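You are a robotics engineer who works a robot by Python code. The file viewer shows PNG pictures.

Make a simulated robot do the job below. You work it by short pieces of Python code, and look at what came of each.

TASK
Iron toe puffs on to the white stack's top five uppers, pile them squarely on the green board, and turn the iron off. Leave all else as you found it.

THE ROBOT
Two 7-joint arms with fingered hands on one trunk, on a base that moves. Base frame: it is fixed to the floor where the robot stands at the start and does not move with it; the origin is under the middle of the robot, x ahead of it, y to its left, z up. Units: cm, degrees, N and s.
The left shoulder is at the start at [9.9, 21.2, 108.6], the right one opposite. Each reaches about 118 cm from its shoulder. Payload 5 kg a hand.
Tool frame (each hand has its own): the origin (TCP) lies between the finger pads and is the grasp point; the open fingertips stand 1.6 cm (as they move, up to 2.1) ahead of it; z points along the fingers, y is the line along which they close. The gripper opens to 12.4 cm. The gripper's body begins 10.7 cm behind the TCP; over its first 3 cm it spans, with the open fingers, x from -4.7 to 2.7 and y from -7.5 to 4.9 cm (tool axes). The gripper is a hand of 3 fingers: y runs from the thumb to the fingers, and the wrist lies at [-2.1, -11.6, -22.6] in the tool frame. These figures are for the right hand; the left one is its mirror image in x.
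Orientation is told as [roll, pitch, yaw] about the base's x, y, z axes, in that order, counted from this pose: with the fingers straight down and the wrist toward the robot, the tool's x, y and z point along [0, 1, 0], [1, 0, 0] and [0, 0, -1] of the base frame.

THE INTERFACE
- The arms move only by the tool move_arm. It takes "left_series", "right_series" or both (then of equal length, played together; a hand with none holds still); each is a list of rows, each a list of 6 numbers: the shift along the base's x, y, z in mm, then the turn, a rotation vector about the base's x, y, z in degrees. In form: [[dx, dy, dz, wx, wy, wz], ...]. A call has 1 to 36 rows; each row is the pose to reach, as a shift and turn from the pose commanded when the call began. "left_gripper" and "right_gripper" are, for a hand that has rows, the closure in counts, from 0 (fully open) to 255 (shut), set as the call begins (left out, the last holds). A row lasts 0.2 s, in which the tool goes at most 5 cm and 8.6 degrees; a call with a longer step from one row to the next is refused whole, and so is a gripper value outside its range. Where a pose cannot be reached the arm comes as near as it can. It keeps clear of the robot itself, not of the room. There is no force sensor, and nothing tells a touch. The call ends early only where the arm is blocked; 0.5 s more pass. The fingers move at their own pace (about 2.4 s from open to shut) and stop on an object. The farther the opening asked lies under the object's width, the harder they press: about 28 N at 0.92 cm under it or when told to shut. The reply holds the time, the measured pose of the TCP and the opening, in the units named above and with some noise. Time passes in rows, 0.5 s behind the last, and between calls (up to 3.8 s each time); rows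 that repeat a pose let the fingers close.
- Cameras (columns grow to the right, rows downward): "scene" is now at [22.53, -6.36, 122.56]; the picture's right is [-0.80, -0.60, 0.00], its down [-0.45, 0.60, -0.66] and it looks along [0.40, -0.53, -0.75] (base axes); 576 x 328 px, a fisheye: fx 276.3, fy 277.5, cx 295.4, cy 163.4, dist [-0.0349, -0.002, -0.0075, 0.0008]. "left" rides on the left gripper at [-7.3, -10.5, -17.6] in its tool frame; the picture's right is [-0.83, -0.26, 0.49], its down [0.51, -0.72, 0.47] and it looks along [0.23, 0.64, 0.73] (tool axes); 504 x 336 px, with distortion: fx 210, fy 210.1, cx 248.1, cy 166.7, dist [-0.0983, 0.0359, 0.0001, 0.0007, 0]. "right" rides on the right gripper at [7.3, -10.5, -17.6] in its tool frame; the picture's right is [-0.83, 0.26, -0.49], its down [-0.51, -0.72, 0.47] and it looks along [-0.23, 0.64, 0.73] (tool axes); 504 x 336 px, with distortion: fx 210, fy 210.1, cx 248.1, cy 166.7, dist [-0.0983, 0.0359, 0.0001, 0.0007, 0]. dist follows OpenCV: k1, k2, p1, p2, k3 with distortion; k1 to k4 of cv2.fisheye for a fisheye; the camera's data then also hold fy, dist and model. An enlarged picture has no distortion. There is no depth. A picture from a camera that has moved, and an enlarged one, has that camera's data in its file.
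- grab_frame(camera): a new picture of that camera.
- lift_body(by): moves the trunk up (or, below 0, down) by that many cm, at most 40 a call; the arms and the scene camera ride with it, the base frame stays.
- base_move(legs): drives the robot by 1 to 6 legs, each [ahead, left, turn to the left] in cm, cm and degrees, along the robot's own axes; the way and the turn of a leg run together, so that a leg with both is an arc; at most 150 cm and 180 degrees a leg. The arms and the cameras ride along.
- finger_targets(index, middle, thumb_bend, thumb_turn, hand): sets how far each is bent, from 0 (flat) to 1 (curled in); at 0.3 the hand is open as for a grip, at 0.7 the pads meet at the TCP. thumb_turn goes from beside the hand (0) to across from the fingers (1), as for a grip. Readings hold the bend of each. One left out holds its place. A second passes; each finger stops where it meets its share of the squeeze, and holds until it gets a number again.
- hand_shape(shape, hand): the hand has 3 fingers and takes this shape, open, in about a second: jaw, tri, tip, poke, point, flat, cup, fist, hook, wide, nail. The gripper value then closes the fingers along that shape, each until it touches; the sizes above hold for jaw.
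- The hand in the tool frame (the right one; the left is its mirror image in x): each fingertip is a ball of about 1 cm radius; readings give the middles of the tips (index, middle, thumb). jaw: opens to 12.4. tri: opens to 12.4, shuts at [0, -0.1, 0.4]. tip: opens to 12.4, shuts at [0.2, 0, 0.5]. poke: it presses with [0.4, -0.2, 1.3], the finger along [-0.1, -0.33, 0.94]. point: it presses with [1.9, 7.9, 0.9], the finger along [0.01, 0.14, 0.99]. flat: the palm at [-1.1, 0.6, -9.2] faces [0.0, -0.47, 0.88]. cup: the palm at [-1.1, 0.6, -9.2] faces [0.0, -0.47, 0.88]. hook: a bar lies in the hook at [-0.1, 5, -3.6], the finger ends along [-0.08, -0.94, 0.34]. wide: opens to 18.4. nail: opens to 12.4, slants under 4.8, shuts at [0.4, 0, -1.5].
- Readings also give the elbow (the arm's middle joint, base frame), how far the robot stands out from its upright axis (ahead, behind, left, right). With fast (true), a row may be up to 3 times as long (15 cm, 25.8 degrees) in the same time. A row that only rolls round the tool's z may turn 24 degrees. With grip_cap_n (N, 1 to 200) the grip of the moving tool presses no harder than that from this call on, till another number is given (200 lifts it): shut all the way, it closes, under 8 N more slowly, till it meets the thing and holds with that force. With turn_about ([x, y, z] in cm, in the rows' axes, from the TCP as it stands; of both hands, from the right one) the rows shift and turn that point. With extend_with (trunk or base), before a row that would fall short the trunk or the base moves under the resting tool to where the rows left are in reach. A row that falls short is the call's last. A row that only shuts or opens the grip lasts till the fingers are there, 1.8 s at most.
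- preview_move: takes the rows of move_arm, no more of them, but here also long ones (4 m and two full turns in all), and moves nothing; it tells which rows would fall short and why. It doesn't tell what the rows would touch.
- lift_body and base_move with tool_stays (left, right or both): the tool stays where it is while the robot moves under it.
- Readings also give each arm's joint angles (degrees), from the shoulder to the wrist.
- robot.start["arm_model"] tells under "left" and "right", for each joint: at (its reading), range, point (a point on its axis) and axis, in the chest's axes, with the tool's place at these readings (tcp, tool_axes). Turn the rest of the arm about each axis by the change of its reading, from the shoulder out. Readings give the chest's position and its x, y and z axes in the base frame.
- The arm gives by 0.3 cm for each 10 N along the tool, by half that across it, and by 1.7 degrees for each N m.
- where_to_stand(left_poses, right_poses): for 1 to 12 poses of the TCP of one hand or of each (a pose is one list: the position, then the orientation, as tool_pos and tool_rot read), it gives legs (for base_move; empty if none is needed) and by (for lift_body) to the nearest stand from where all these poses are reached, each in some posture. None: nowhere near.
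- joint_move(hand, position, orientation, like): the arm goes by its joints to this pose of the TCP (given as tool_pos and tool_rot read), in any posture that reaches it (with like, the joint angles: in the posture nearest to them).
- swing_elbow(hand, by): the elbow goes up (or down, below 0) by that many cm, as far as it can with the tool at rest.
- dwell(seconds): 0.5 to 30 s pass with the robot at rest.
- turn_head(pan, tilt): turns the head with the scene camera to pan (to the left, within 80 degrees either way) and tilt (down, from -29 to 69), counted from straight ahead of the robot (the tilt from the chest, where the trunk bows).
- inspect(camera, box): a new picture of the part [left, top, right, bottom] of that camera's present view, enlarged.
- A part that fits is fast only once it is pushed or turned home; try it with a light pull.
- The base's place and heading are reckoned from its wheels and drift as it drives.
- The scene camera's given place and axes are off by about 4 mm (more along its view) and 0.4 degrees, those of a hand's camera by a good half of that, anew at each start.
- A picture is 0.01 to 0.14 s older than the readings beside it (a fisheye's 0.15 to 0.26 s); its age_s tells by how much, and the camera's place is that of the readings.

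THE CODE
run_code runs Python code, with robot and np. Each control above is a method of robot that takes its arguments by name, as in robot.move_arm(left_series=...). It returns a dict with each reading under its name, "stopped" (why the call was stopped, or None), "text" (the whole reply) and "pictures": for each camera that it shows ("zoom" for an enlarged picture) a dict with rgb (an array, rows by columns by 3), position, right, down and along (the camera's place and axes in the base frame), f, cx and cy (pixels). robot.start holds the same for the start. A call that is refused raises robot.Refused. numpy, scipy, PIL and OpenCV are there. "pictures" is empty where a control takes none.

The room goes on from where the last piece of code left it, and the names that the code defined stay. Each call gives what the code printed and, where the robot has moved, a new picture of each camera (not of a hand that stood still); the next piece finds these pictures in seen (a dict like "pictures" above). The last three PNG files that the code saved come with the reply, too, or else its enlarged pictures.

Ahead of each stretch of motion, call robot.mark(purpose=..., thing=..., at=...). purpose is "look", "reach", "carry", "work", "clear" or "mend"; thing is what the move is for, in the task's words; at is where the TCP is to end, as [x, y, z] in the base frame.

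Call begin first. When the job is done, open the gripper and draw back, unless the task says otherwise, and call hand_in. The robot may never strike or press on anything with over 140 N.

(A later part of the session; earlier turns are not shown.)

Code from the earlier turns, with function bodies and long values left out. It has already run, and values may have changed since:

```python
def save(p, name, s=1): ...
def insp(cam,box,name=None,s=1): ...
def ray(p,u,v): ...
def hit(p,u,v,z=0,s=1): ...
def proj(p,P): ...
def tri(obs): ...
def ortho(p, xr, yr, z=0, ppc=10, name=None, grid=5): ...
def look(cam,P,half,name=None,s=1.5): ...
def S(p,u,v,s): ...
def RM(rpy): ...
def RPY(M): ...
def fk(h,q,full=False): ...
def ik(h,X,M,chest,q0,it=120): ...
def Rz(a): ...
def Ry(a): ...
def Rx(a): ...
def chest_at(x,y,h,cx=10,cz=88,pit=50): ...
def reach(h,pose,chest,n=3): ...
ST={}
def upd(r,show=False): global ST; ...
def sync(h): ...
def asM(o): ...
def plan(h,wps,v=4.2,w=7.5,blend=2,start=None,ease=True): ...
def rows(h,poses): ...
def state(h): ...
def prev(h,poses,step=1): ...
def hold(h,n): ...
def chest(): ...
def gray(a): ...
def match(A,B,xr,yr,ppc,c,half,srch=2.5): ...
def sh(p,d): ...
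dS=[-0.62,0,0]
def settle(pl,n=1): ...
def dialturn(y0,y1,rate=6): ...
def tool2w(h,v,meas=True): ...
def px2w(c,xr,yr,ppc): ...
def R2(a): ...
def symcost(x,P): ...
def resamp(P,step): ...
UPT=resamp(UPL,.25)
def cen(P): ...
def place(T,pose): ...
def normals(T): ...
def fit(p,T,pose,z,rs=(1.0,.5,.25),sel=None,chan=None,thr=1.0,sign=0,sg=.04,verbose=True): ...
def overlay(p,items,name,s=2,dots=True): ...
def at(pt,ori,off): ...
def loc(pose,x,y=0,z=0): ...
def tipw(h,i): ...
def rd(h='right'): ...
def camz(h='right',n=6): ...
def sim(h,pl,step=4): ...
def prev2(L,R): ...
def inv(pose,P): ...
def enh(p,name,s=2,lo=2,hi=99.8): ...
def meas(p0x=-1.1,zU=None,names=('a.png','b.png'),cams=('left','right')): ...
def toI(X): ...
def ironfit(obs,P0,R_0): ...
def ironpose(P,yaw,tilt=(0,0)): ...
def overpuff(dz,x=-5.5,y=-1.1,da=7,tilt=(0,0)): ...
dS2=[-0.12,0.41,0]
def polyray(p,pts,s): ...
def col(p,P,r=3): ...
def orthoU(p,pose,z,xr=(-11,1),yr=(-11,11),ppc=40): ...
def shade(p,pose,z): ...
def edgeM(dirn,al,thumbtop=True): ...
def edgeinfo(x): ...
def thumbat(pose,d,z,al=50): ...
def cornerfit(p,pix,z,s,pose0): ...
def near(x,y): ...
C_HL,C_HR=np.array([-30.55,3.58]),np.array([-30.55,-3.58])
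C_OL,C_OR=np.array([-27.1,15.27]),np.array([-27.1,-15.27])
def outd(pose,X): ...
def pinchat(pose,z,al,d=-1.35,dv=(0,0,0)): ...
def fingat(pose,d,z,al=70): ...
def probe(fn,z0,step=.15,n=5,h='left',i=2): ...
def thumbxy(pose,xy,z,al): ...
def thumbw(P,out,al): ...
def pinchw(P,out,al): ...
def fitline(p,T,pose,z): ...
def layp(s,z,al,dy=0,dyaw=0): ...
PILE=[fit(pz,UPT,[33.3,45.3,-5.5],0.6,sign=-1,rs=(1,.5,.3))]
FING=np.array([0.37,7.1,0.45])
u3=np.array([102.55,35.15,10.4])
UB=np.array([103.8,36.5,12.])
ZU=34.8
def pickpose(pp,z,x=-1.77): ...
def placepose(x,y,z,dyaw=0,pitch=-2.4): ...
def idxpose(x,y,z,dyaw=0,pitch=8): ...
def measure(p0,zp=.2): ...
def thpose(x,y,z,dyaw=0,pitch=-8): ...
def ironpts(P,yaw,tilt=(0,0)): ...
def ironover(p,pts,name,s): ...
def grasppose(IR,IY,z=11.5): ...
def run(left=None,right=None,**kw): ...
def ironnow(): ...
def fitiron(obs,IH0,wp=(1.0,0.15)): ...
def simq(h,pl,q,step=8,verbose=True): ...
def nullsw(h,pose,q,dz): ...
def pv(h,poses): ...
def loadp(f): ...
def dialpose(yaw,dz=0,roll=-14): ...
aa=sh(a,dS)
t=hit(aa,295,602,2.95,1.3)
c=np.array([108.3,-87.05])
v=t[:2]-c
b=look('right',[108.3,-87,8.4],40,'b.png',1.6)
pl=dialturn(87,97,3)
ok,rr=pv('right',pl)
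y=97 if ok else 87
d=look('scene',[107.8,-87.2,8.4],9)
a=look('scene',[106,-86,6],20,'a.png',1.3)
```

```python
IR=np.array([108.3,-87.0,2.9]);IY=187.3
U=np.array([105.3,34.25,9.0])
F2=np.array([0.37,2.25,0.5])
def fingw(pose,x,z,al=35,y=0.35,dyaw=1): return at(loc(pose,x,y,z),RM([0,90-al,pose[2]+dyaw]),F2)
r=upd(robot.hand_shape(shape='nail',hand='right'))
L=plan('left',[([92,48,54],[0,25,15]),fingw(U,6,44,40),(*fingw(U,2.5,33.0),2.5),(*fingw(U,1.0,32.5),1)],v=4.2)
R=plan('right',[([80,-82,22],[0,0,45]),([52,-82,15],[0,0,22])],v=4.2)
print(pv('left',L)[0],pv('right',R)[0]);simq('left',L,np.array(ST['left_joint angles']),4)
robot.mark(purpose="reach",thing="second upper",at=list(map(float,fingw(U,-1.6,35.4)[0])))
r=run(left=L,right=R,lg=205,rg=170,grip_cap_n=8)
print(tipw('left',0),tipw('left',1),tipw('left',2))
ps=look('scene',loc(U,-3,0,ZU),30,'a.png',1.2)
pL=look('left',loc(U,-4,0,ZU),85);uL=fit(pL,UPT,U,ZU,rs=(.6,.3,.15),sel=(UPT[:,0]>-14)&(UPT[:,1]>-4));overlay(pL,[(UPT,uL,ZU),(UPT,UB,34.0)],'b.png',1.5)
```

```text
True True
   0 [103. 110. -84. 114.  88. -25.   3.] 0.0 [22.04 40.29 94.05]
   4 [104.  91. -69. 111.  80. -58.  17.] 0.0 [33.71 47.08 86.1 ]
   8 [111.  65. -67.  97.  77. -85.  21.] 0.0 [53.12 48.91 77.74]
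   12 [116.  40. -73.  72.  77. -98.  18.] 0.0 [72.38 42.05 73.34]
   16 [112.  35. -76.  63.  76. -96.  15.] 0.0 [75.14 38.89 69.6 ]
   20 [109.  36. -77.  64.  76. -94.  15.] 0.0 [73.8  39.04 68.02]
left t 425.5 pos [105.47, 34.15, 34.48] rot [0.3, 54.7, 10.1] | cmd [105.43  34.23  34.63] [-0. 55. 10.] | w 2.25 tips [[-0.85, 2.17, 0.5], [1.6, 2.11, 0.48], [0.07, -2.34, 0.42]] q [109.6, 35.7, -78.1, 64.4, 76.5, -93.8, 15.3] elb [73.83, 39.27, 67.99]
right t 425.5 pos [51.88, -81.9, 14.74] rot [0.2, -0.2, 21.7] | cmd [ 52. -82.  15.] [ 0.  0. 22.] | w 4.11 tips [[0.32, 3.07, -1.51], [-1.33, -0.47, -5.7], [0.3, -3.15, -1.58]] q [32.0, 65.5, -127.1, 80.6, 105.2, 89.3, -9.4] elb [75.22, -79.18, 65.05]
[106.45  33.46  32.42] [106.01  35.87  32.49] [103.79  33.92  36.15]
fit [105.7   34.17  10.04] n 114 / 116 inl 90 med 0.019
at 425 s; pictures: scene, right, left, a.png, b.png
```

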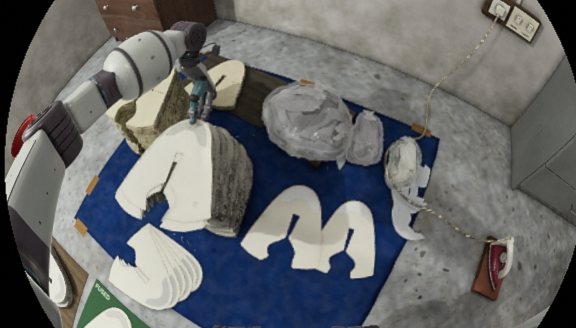

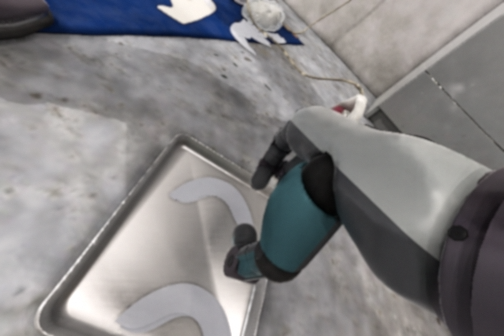

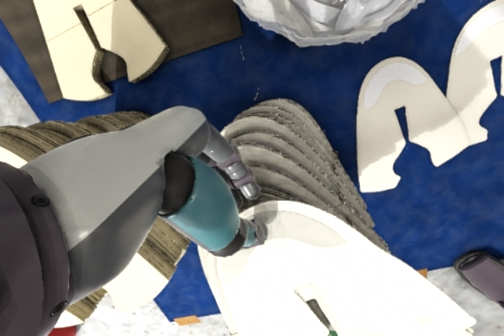

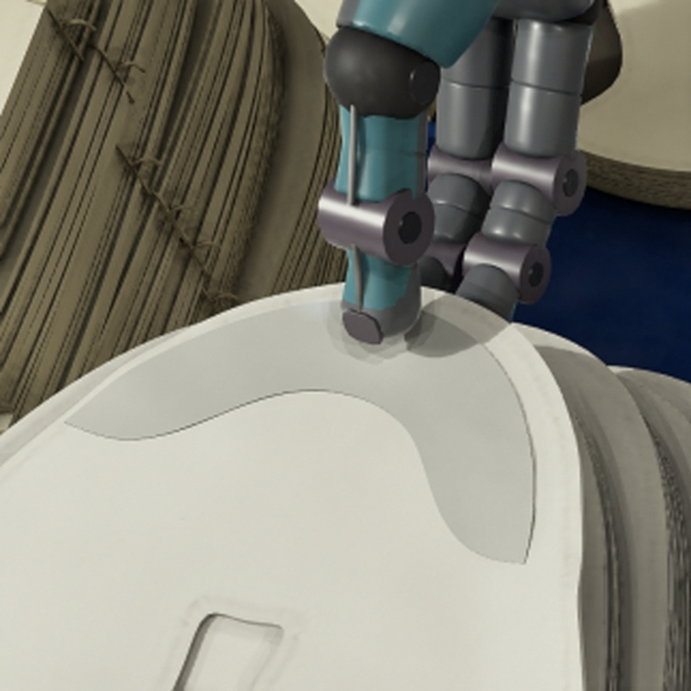

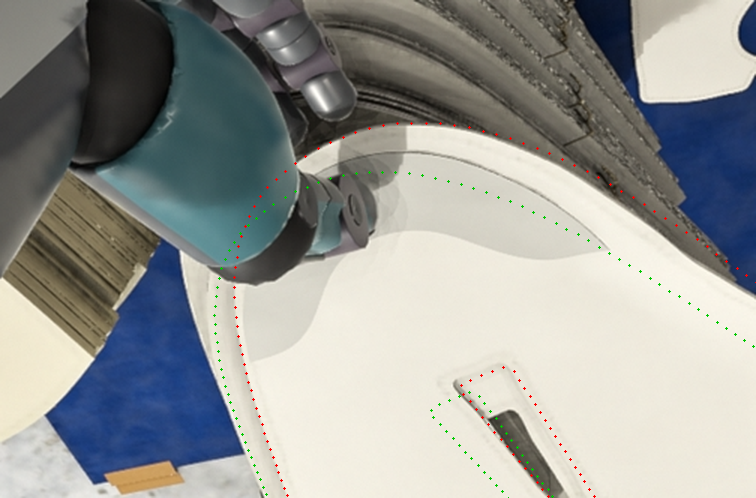

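```python
U=np.array([105.6,34.2,9.7])
L=plan('left',[fingw(U,-.35,33.3),fingw(U,-.65,34.3),fingw(U,-.9,35.1),fingw(U,-1.6,35.45)],v=.7,blend=1)
r=run(left=L,quiet=True)
print(tipw('left',0),tipw('left',1),tipw('left',2))
r=run(left=[L[-1]],lg=255)
print(tipw('left',0),tipw('left',1),tipw('left',2))
ps=look('scene',loc(U,-7,0,ZU),40,'a.png',1.2)
pL=look('left',loc(U,-6,0,ZU),100,'b.png',1.3)
```

```text
[104.18  33.    35.45] [103.9   35.28  35.46] [101.52  33.44  39.18]
left t 428.6 pos [103.22, 33.66, 37.52] rot [0.3, 54.7, 10.6] | cmd [103.17  33.75  37.58] [ 0.  55.  10.7] | w 0.0 tips [[-0.97, 0.77, 0.59], [1.69, 0.66, 0.57], [0.06, -1.15, 0.57]] q [109.6, 40.0, -76.7, 72.4, 77.3, -96.3, 19.2] elb [71.03, 40.93, 69.32]
[103.36  32.7   36.55] [102.83  35.31  36.66] [102.1   33.51  38.13]
at 429 s; pictures: scene, left, a.png, b.png
```

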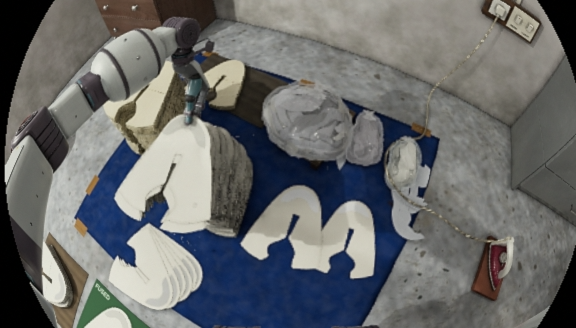

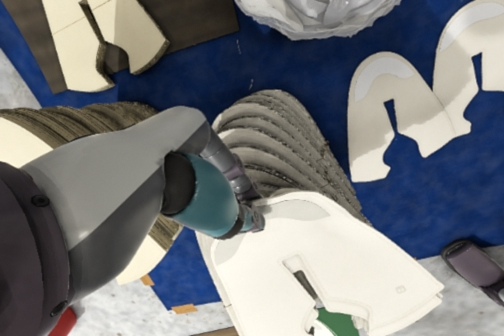

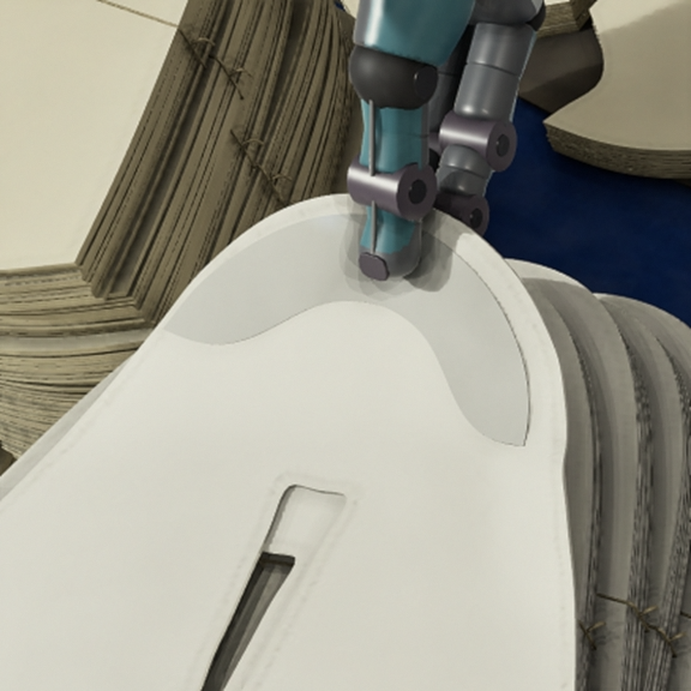

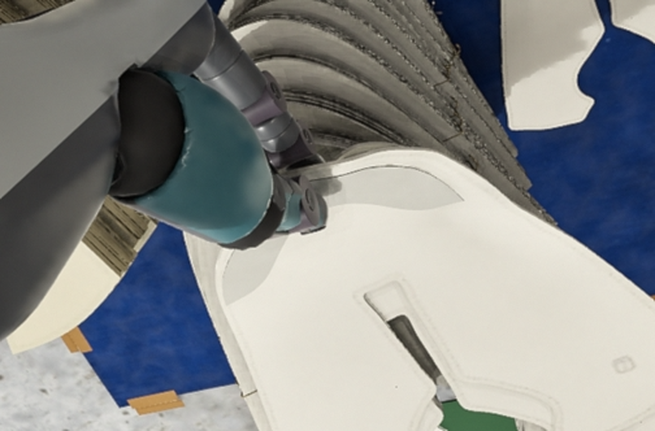

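```python
def carry_upper(U):
    wps=[(*pinchw(loc(U,-3.6,0,44),U[2]+1,38),3.2),(*pinchw(loc(U,-9.6,0,53),U[2]+1,50),3.5),(*pinchw(loc(U,-18.6,0,63),U[2],62),3.5),(*pinchw([84,34,67],5,62),3.5),pinchw([62,48,62],0,58),pinchw([32,48,48],-3,55),pinchw([14,47.2,37],-4,52)]
    pl=plan('left',wps,v=4.2);assert pv('left',pl)[0]
    return run(left=pl)
robot.mark(purpose="carry",thing="second upper",at=[31.1,45.2,3.5])
r=carry_upper(U)
pL=look('left',[15,45,5],100,'a.png',1.5)
sel=(L_:=place(UPT,PILE[0]))[:,1]<53
print(fit(pL,UPT,PILE[0],0.6,sign=-1,rs=(1,.5,.3),sel=sel&((L_[:,0]>13)|(L_[:,0]<4))))
ps=look('scene',[88,32,35],62);p=sh(ps,dS2);u3=fit(p,UPT,u3,34.6,rs=(.6,.3,.15));overlay(p,[(UPT,u3,34.6)],'b.png',1.6)
```

```text
left t 436.1 pos [14.4, 46.92, 37.26] rot [0.3, 37.8, -3.7] | cmd [14.27 47.08 37.35] [ 0. 38. -4.] | w 0.0 tips [[-0.78, 0.86, 0.55], [1.47, 0.48, 0.55], [-0.03, -1.14, 0.44]] q [114.9, 135.6, -123.7, 106.7, 92.9, -39.2, -61.5] elb [7.8, 22.98, 96.7]
fit [33.28 44.8  -7.12] n 270 / 270 inl 178 med 0.04
[33.28 44.8  -7.12]
fit [103.09  34.9    8.94] n 339 / 532 inl 171 med 0.079
at 437 s; pictures: scene, left, a.png, b.png
```

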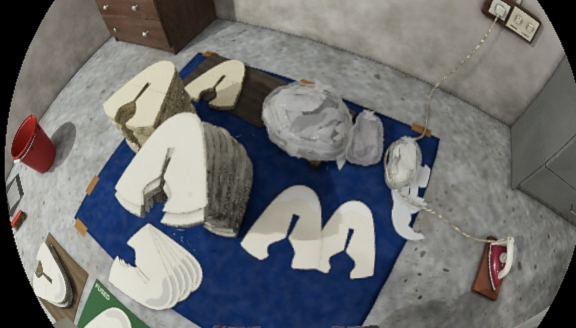

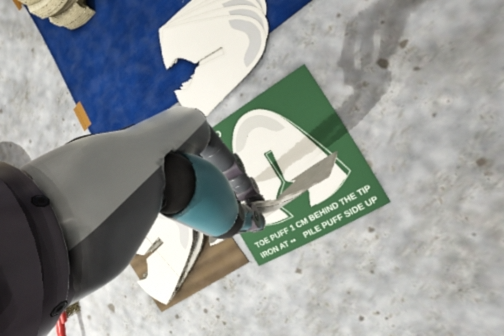

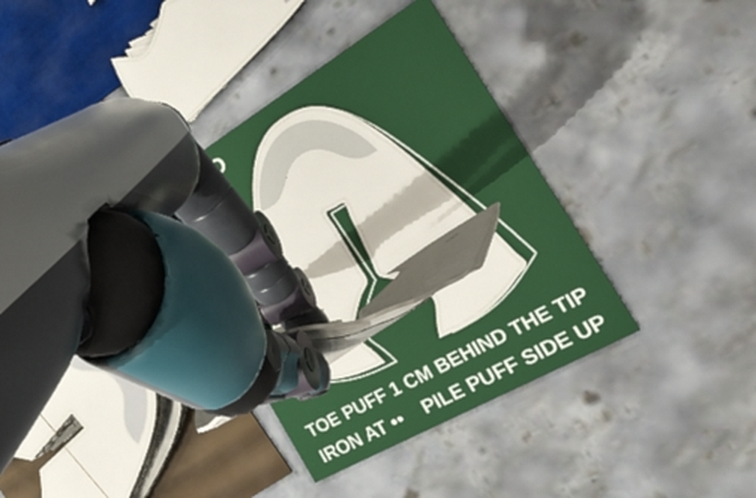

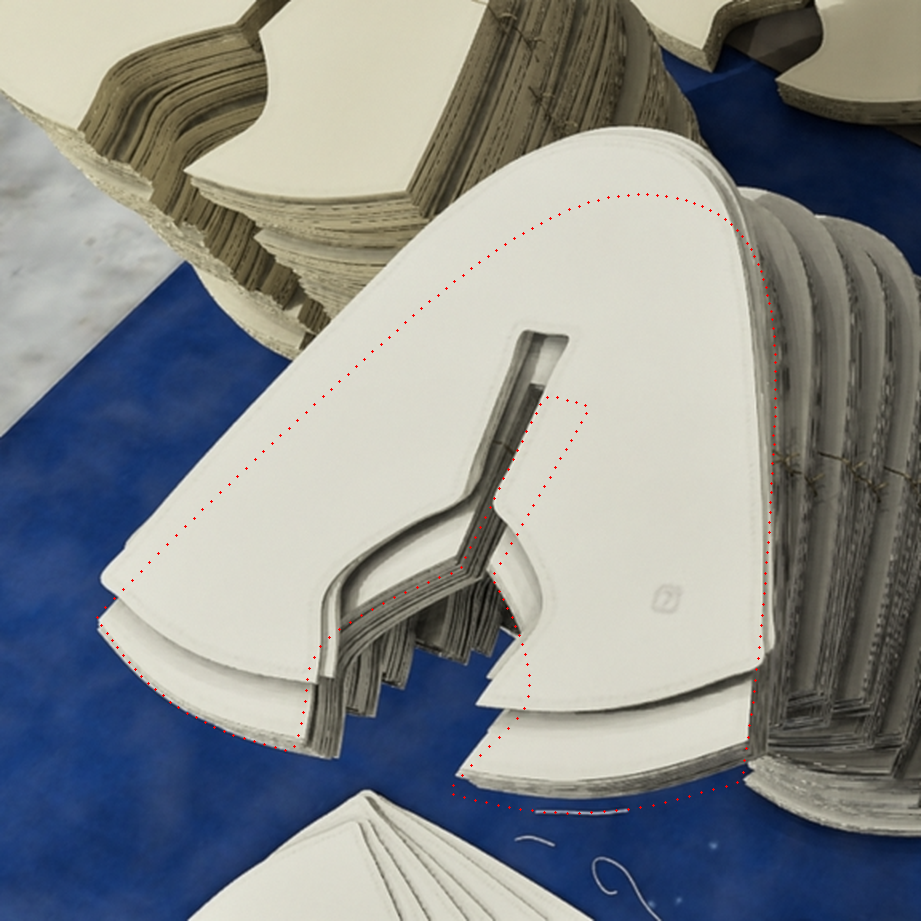

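```python
ortho(p,(68,112),(8,52),34.6,20,'a.png',grid=5)
t=look('scene',[103,35,34.6],22,'b.png',1.5)
h=look('left',[12,42,22],50,'c.png',1.6)
```

```text
at 438 s; pictures: a.png, b.png, c.png
```

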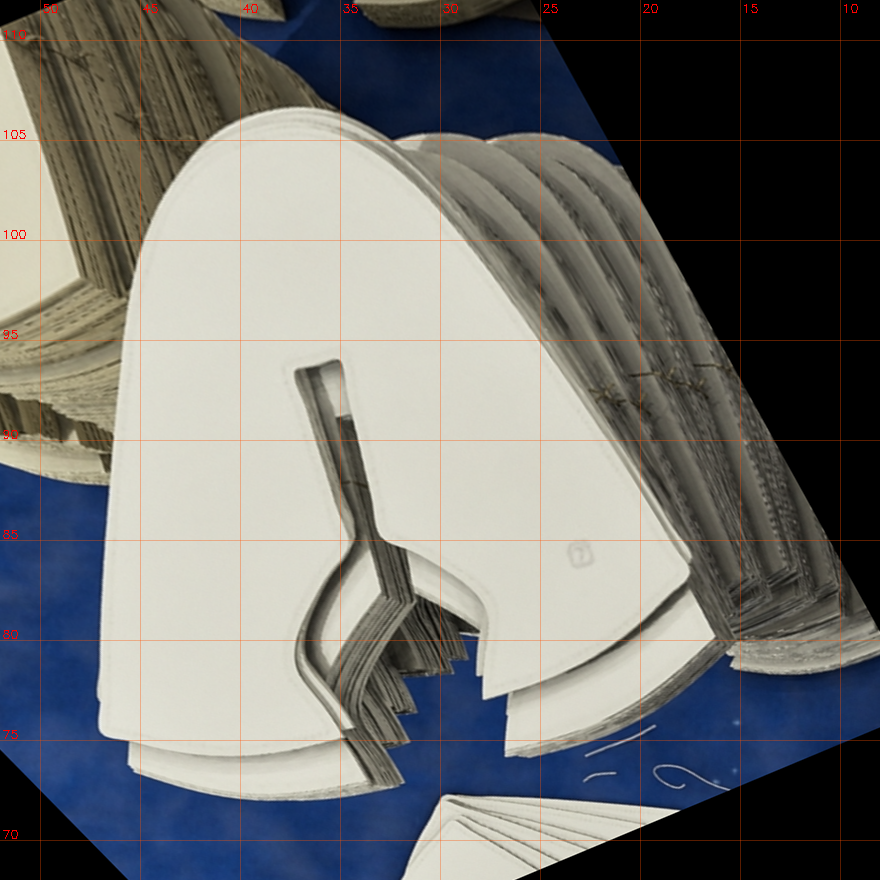

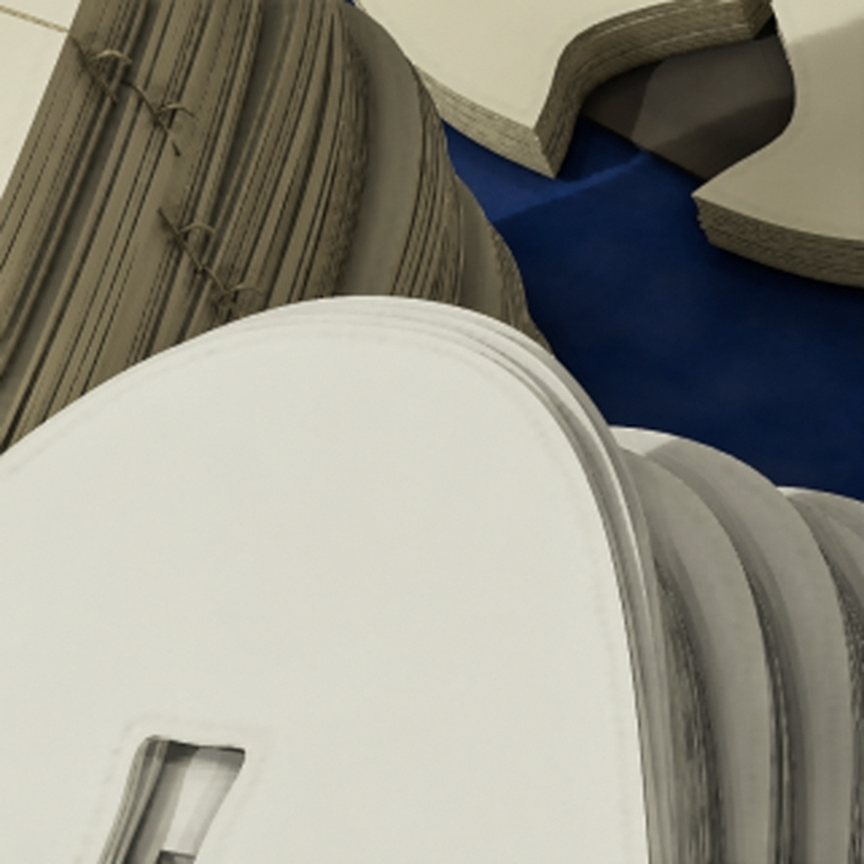

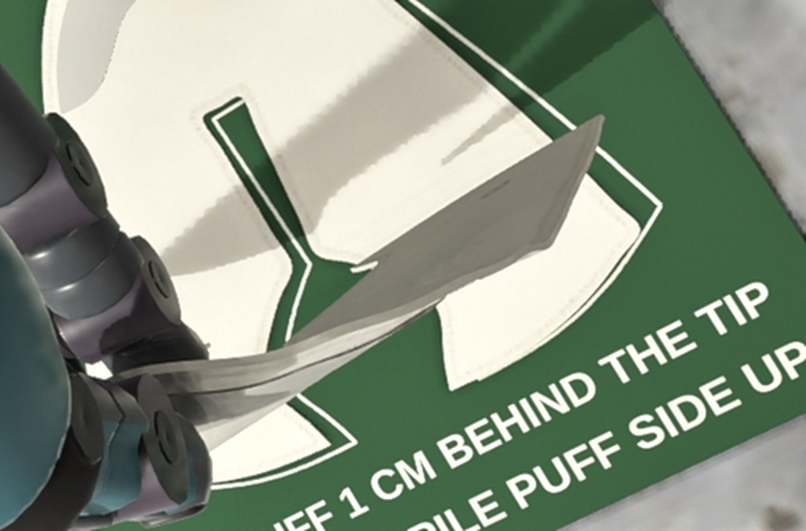

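```python
c1=hit(h,603,117,11.5,1.6);c2=hit(h,355,268,8.6,1.6);print(c1,c2,ST['left_tool_pos'])
P1=np.array([33.2,44.8,-6.8])
print(loc(P1,*C_OR),loc(P1,*C_HR),loc(P1,*C_HL))
print('pile feats',hit(h,640,228,.6,1.6),hit(h,452,388,.6,1.6),hit(h,333,447,.6,1.6))
print(inv(P1,c1[None]),inv(P1,c2[None]),inv(P1,np.array(ST['left_tool_pos'])[None]))
```

```text
[11.07 32.85 11.5 ] [11.09 44.55  8.6 ] [14.4, 46.92, 37.26]
[ 4.48 32.85  0.  ] [ 2.44 44.86  0.  ] [ 3.29 51.97  0.  ]
pile feats [ 4.32 32.93  0.6 ] [ 2.43 44.85  0.6 ] [ 3.01 51.73  0.6 ]
[[-20.56 -14.49]] [[-21.93  -2.87]] [[-18.92  -0.12]]
at 438 s; pictures: none, as the robot has not moved
```

```python
def layp(s,z,al,dy=0,dyaw=0): return pinchw(loc(P1,s,dy,z),P1[2]+dyaw,al)
def laydown(dy0=0,dy1=0,dz=0,dyaw=2,s0=-28.4,s1=-3.0):
    wps=[layp(s0,31+dz,50,dy0,dyaw),(*layp(s0-.3,29+dz,50,dy0,dyaw),2),(*layp(-26.2,26+dz,48,dy0,dyaw),2.5),layp(-20.3,19+dz,44,(2*dy0+dy1)/3,dyaw),layp(-11.8,10.5+dz,38,(dy0+2*dy1)/3,dyaw),(*layp(-4.8,4.2+dz,32,dy1,dyaw),2.5),(*layp(s1,3.0+dz,29,dy1,dyaw),1.0)]
    pl=plan('left',wps,v=3,blend=1.5);assert pv('left',pl)[0]
    return run(left=pl)
r=laydown(-.2,0,.2)
def pileview(z):
    pL=look('left',loc(P1,-16,0,z),125)
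    ortho(pL,(-3,37),(26,66),z,20,'a.png');overlay(pL,[(UPT,P1,z)],'b.png',1.7);return pL
pL=pileview(.8)
```

```text
left t 443.7 pos [30.53, 45.16, 3.42] rot [-0.1, 60.5, -5.1] | cmd [30.6  45.02  3.42] [-0.  61.  -4.8] | w 0.0 tips [[-0.78, 0.86, 0.55], [1.47, 0.48, 0.55], [0.02, -1.16, 0.52]] q [81.3, 69.0, -122.6, 77.9, 66.7, -28.7, 7.9] elb [41.67, 45.95, 68.84]
at 444 s; pictures: scene, left, a.png, b.png
```

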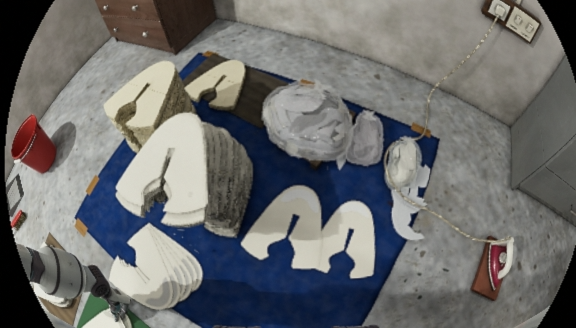

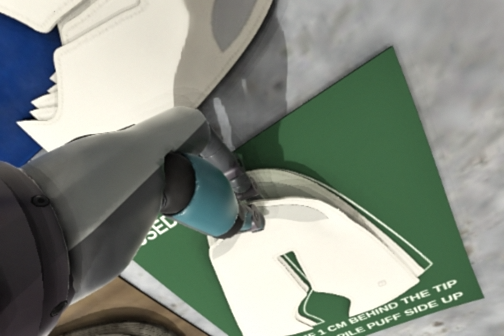

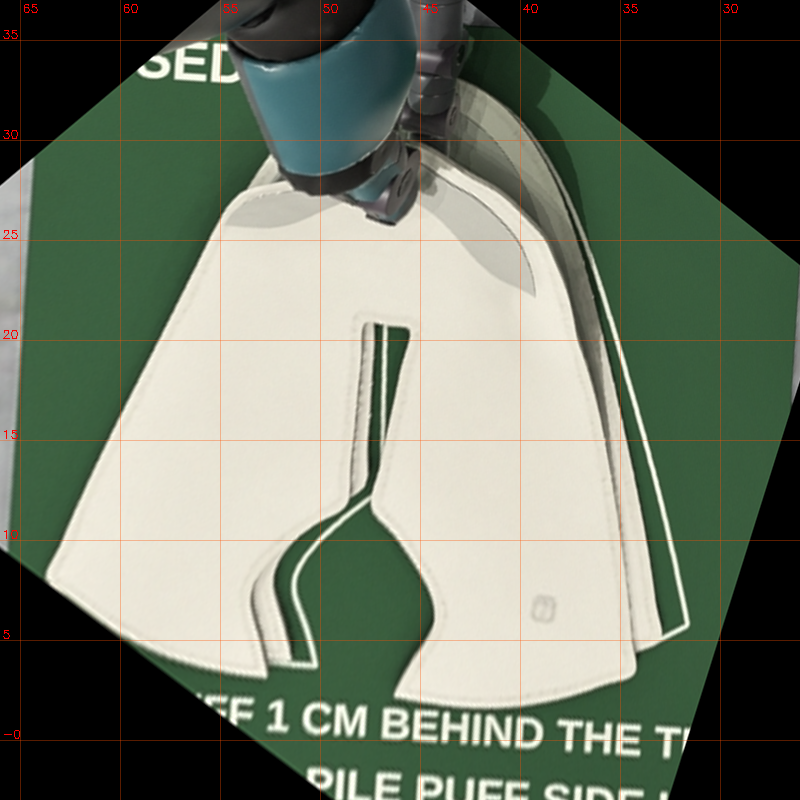

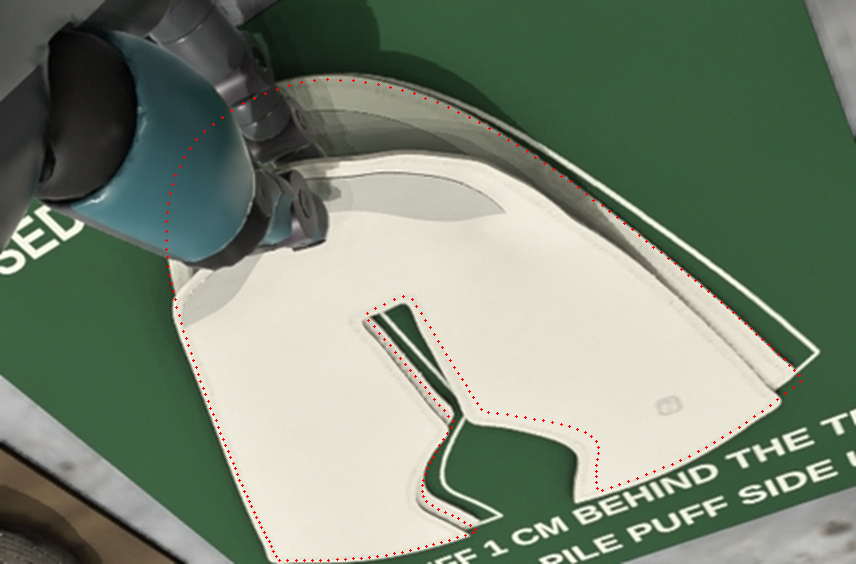

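```python
robot.mark(purpose="mend",thing="second upper",at=list(map(float,layp(-2.5,3.2,29)[0])))
def peel(dy0,dy1,dz,dyaw=2):
    wps=[(*layp(-5,4.6+dz,32,dy1,dyaw),2),layp(-11.8,10.7+dz,38,(dy0+2*dy1)/3,dyaw),layp(-20.3,19.2+dz,44,(2*dy0+dy1)/3,dyaw),layp(-26,26.2+dz,48,dy0,dyaw),layp(-28,31.5+dz,50,dy0,dyaw)]
    return run(left=plan('left',wps,v=4,blend=1.5),quiet=True)
r=peel(-.2,0,.2)
r=laydown(-1.45,-.2,.2,s1=-2.5)
pL=pileview(.8)
```

```text
left t 450.9 pos [30.98, 44.72, 3.38] rot [0.2, 60.8, -4.8] | cmd [31.08 44.76  3.42] [-0.  61.  -4.8] | w 0.0 tips [[-0.78, 0.86, 0.55], [1.44, 0.35, 0.43], [0.0, -1.21, 0.45]] q [82.1, 68.7, -123.4, 78.5, 65.9, -29.3, 9.2] elb [41.97, 45.89, 68.8]
at 451 s; pictures: scene, left, a.png, b.png
```

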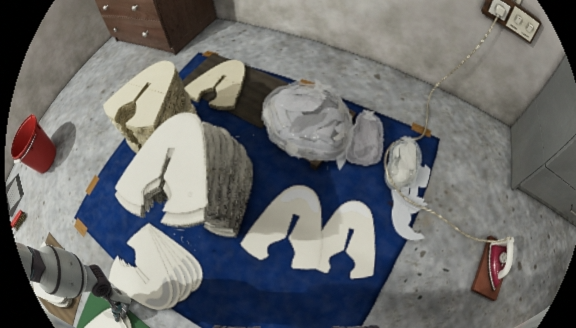

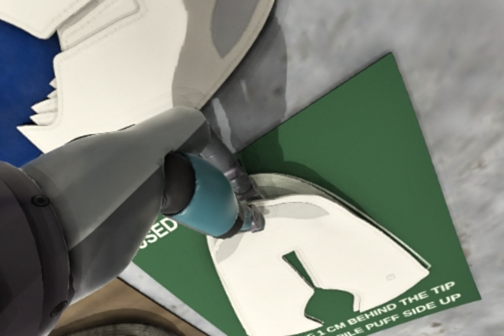

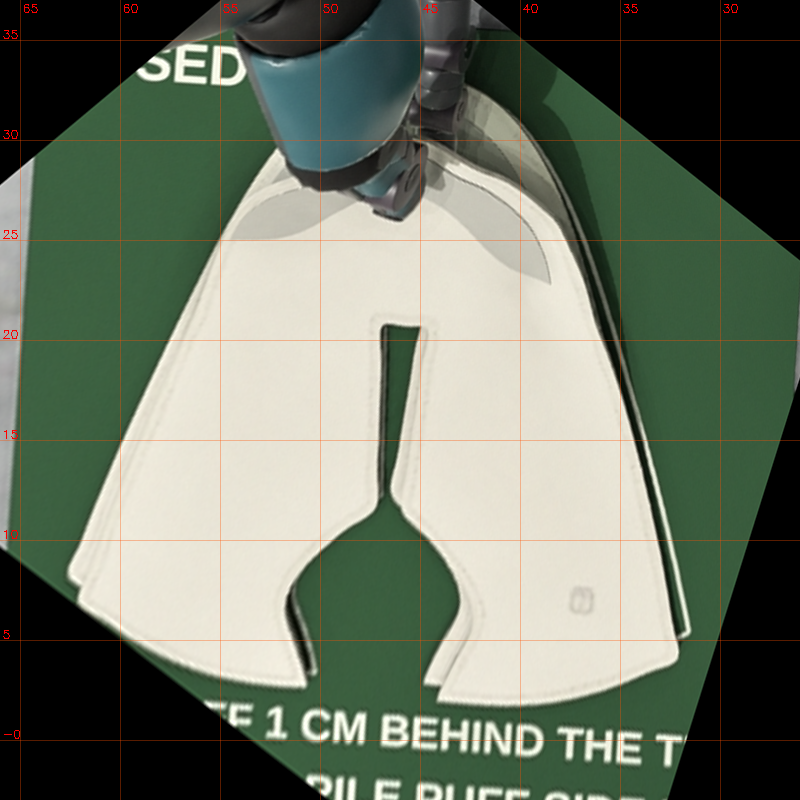

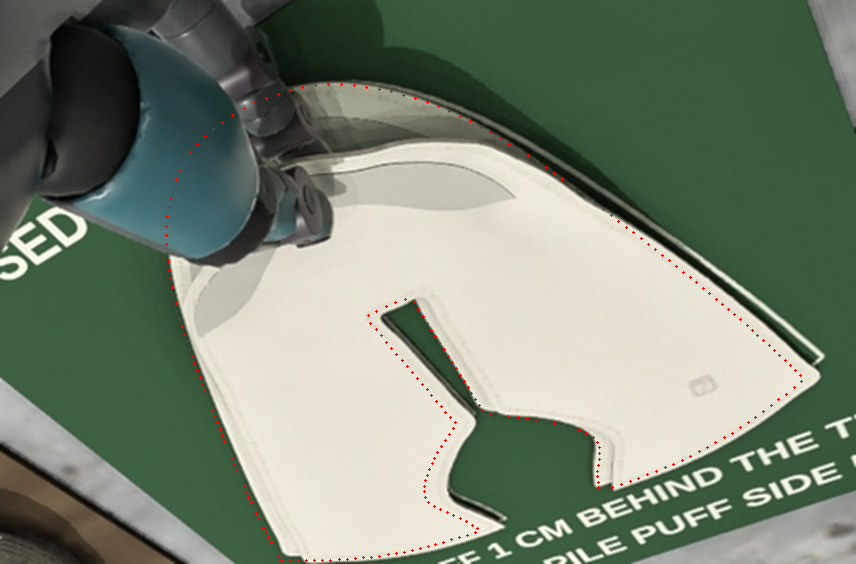

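```python
def release(s,dy,dz,dyaw=2):
    r=run(left=plan('left',[layp(s,3.0+dz,29,dy,dyaw)],v=.4,blend=1),quiet=True)
    robot.mark(purpose="clear",thing="upper",at=list(map(float,layp(4,20,50)[0])))
    r=upd(robot.finger_targets(thumb_bend=0.55,hand='left'))
    wps=[(*layp(1.2,3.2+dz,29,dy,dyaw),1.2),layp(4,8,35,dy,dyaw),layp(2,22,52,dy,dyaw)]
    return run(left=plan('left',wps,v=3,blend=1.5),quiet=True)
r=release(-1.9,.15,.2)
pL=pileview(.8)
```

```text
at 456 s; pictures: scene, left, a.png, b.png
```

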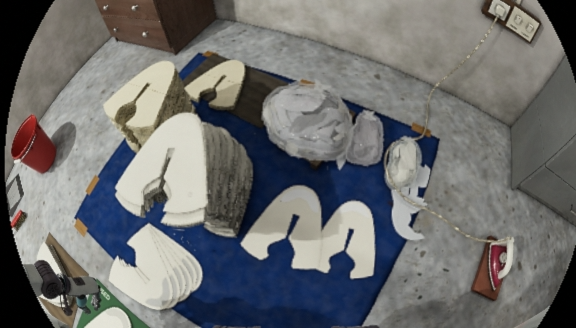

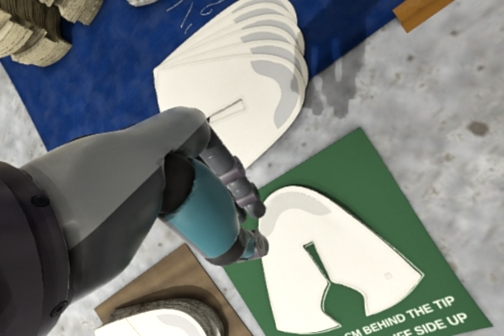

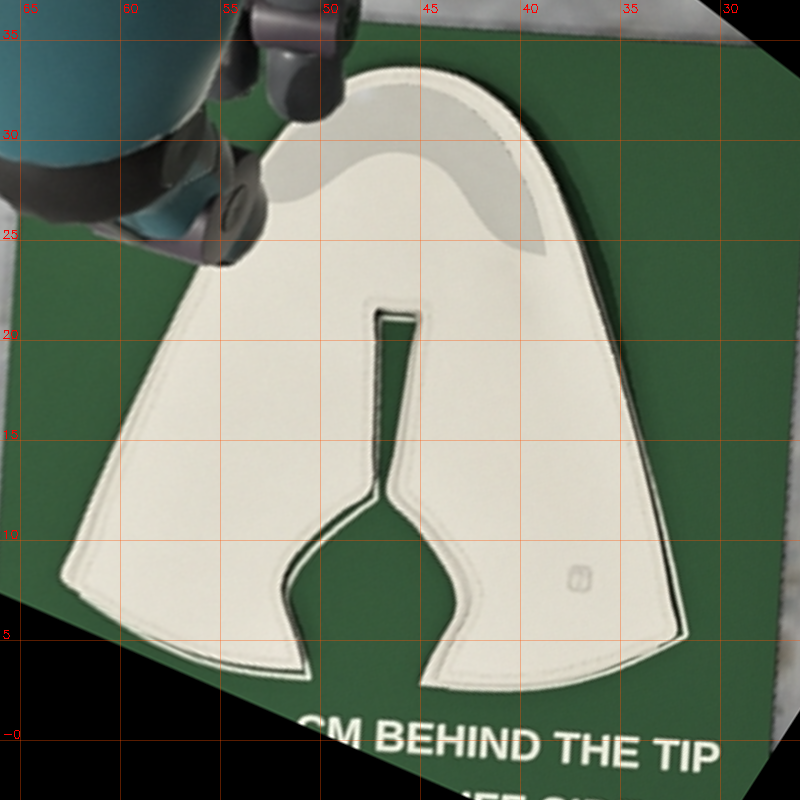

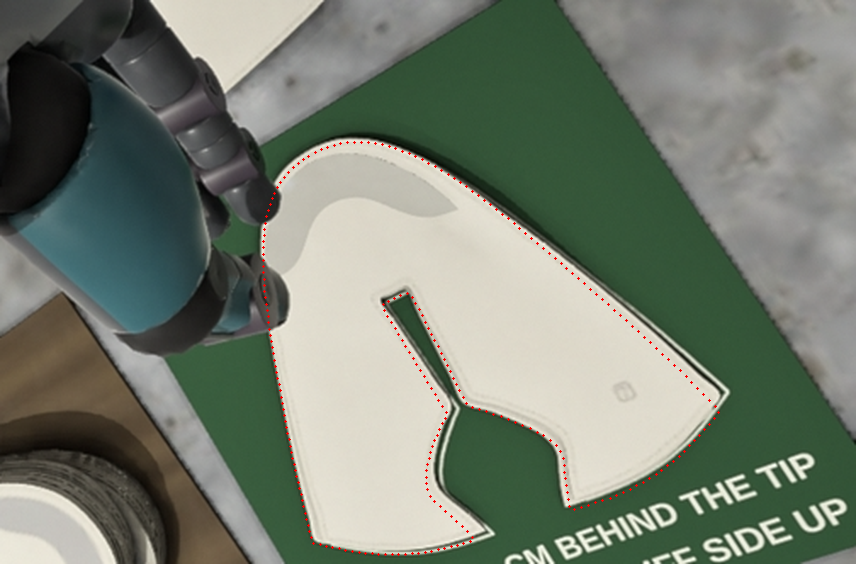

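```python
P1=np.array([33.4,44.75,-5.8])
ps=look('scene',[89,33,35],62);p=sh(ps,dS2)
u3=fit(p,UPT,[105.6,38.8,14],34.6,rs=(.6,.3,.15))
L_=UPT;selh=(L_[:,0]<-27.2)|((L_[:,0]<-20)&(abs(L_[:,1])<5.5))
ub=fit(p,UPT,[103.4,36.6,12.5],34.1,rs=(.8,.4,.2),sel=selh)
overlay(p,[(UPT,u3,34.6),(UPT,ub,34.1)],'a.png',1.7)
```

```text
fit [105.57  39.39  15.24] n 532 / 532 inl 378 med 0.036
fit [103.26  36.43  10.76] n 191 / 197 inl 86 med 0.094
at 456 s; pictures: a.png
```

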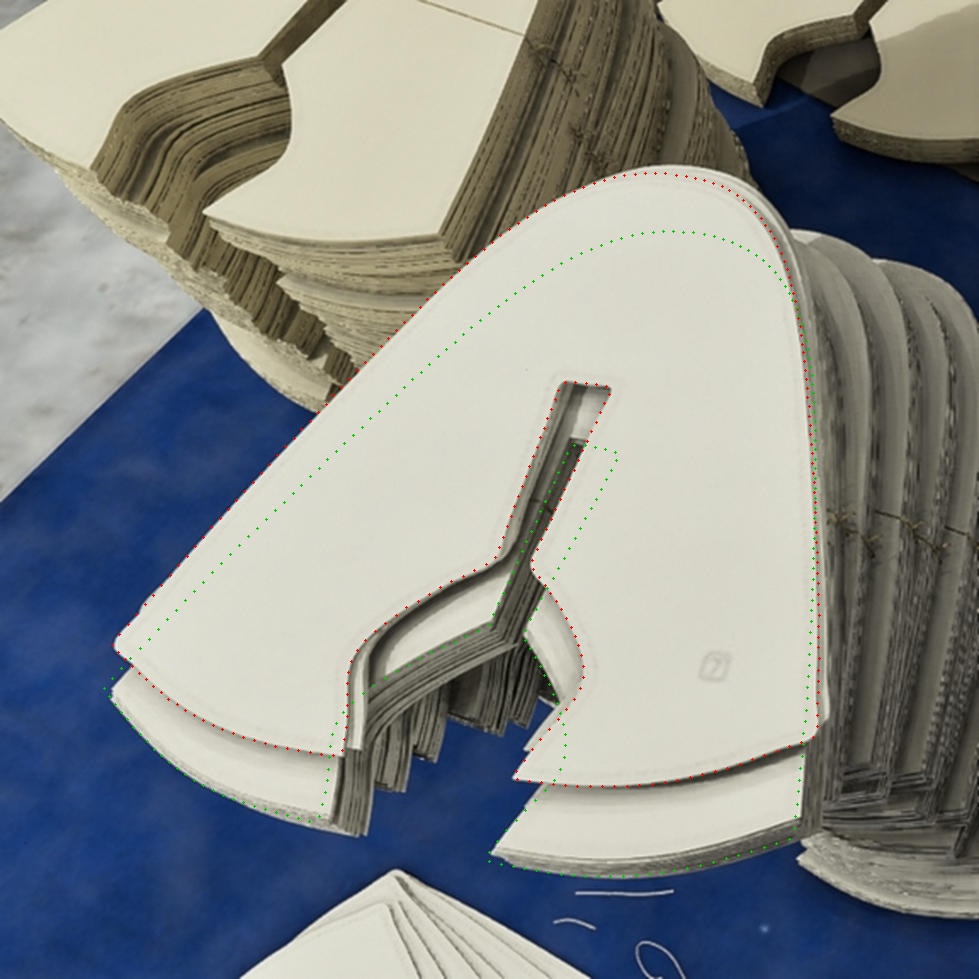

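```python
for z in (34.6,34.1,33.5,33,32.5):
    W=[hit(p,u,v,z,1.7) for u,v in [(111,693),(331,818),(496,853),(803,821)]]
    W3=[hit(p,u,v,z,1.7) for u,v in [(114,645),(343,756),(514,777),(815,738)]]
    print(z,'bundle',np.linalg.norm(W[0]-W[3]).round(2),np.linalg.norm(W[1]-W[2]).round(2),'top',np.linalg.norm(W3[0]-W3[3]).round(2),np.linalg.norm(W3[1]-W3[2]).round(2))
for z in (34.1,33.5): print(cornerfit(p,[((111,693),C_OL),((331,818),C_HL),((496,853),C_HR),((803,821),C_OR)],z,1.7,[103,36,11]))
h=look('scene',[77,22,34],16,'a.png',1.5)
```

```text
34.6 bundle 30.07 7.09 top 30.45 7.23
34.1 bundle 30.31 7.14 top 30.69 7.29
33.5 bundle 30.6 7.21 top 30.98 7.36
33 bundle 30.85 7.27 top 31.23 7.41
32.5 bundle 31.09 7.32 top 31.47 7.47
corner res [ 0.04  0.12 -0.11 -0.01  0.02 -0.    0.06 -0.11]
[103.42  36.88  12.3 ]
corner res [ 0.05 -0.02 -0.09 -0.04  0.03  0.03  0.01  0.03]
[103.44  37.27  12.3 ]
at 456 s; pictures: a.png
```

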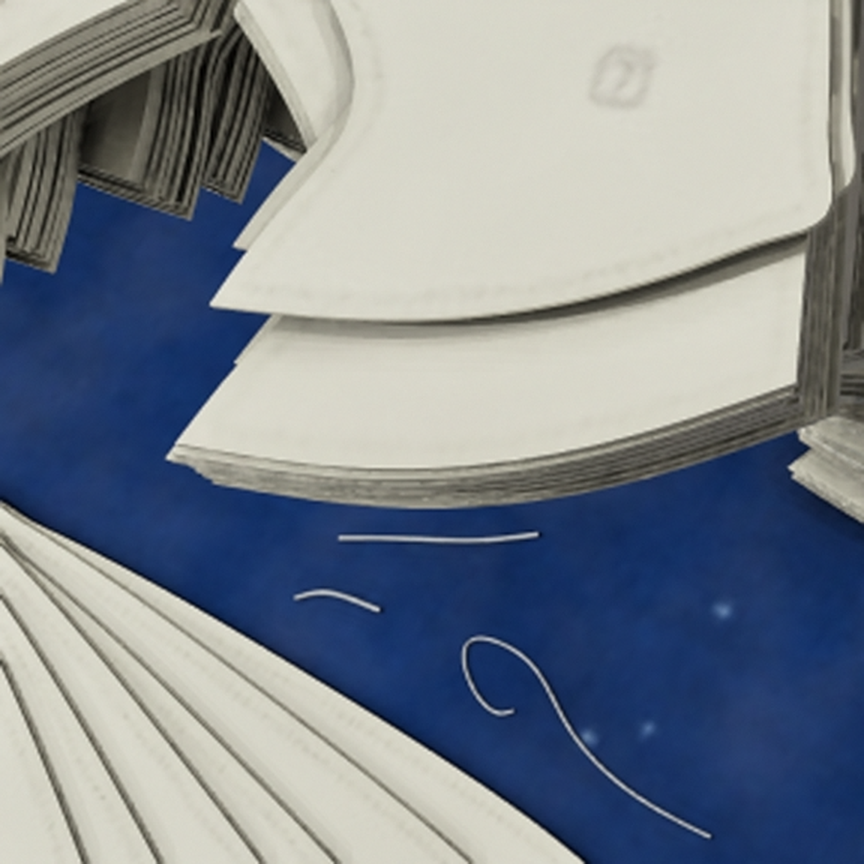

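```python
UB=np.array([103.45,37.0,12.3]);oL=np.array([.25,-.25,0])
def fpush(pose,x,y,z,al=70,dyaw=10): return at(loc(pose,x,y,z)+oL,RM([0,90-al,pose[2]+dyaw]),FING)
wps=[([55,50,42],[0,30,5]),([85,46,52],[0,22,20]),fpush(u3,3.0,1.4,41),(*fpush(u3,2.6,1.3,34.2),2.2),(*fpush(u3,1.6,1.1,34.15),1),(*fpush(UB,1.15,0.9,34.15),.7)]
pl=plan('left',wps,v=4.5,blend=1.5);print(pv('left',pl)[0]);simq('left',pl,np.array(ST['left_joint angles']),6)
robot.mark(purpose="mend",thing="white stack's loose uppers",at=list(map(float,wps[-1][0])))
r=run(left=pl,lg=0,grip_cap_n=8)
print(tipw('left',0),tipw('left',1),tipw('left',2))
ps=look('scene',[89,33,35],62);p=sh(ps,dS2)
ortho(p,(68,112),(8,52),34.6,20,'a.png',grid=5)
pL=look('left',[100,37,34.5],90,'b.png',1.4)
```

```text
True
   0 [  92.  102. -116.  109.   63.  -23.   -4.] 0.0 [26.02 43.55 89.86]
   6 [101. 109. -91. 117.  85. -46.  -8.] 0.0 [22.51 40.84 93.53]
   12 [109.  90. -76. 116.  78. -65.  23.] 0.0 [34.39 47.43 85.45]
   18 [110.  62. -77. 102.  64. -70.  45.] 0.0 [55.36 48.38 75.52]
   24 [105.  61. -79. 102.  59. -65.  47.] 0.0 [55.03 47.83 73.25]
   28 [105.  63. -79. 105.  58. -65.  48.] 0.0 [53.93 48.01 73.47]
left t 461.8 pos [98.63, 35.19, 37.04] rot [0.3, 19.5, 22.4] | cmd [98.74 35.06 37.  ] [-0.  20.  22.3] | w 11.89 tips [[-0.86, 7.14, 0.43], [1.68, 7.34, 0.4], [0.1, -7.28, 0.19]] q [104.7, 62.8, -79.4, 105.7, 57.5, -64.5, 47.9] elb [53.93, 48.04, 73.35]
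[105.05  36.91  34.25] [104.27  39.33  34.22] [92.19 32.64 39.29]
at 462 s; pictures: scene, left, a.png, b.png
```

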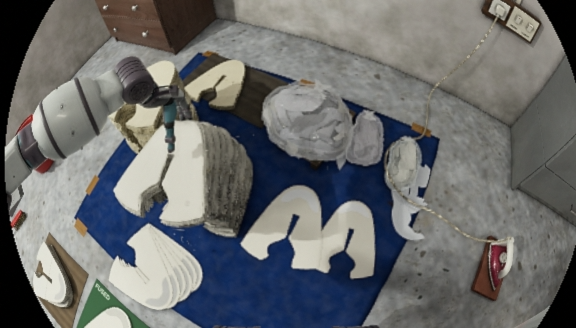

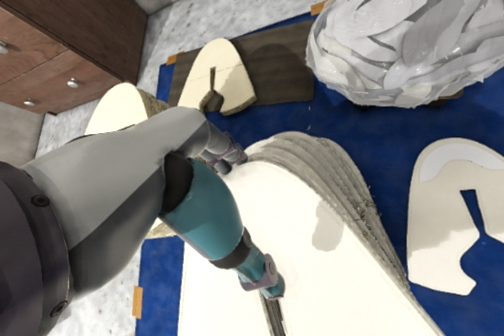

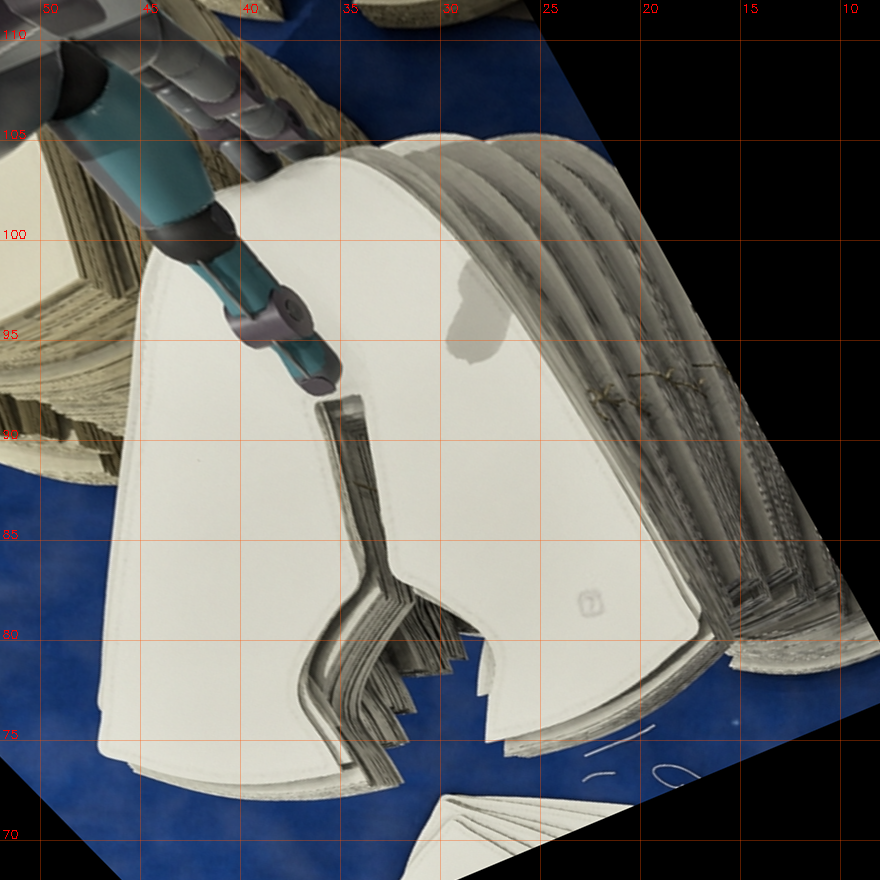

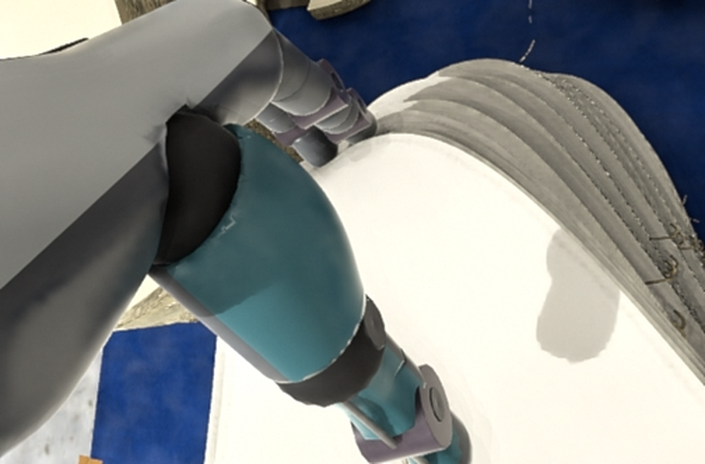

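```python
pl=plan('left',[(*fpush(UB,4.5,1.6,34.4),1.5),fpush(UB,5,2,42),([68,58,50],[0,0,20])],v=4.2,blend=1.5)
robot.mark(purpose="clear",thing="white stack's loose uppers",at=[68,58,50])
r=run(left=pl)
ps=look('scene',[89,33,35],62);p=sh(ps,dS2)
u3=fit(p,UPT,[103.9,37.6,13],34.6,rs=(.6,.3,.15))
ortho(p,(68,112),(8,52),34.6,20,'a.png',grid=5)
t=look('scene',[102,37,34.6],22,'b.png',1.5)
c=look('left',[98,40,34.5],50,'c.png',1.6)
```

```text
left t 465.5 pos [67.98, 57.99, 49.9] rot [0.1, -0.4, 19.9] | cmd [68. 58. 50.] [ 0.  0. 20.] | w 11.88 tips [[-0.87, 7.1, 0.44], [1.45, 7.23, 0.5], [-0.02, -7.2, 0.15]] q [102.4, 111.4, -85.2, 114.0, 89.8, -22.8, 0.6] elb [21.38, 39.92, 94.51]
fit [103.95  37.59  11.94] n 532 / 532 inl 300 med 0.065
at 465 s; pictures: scene, left, a.png, b.png, c.png
```

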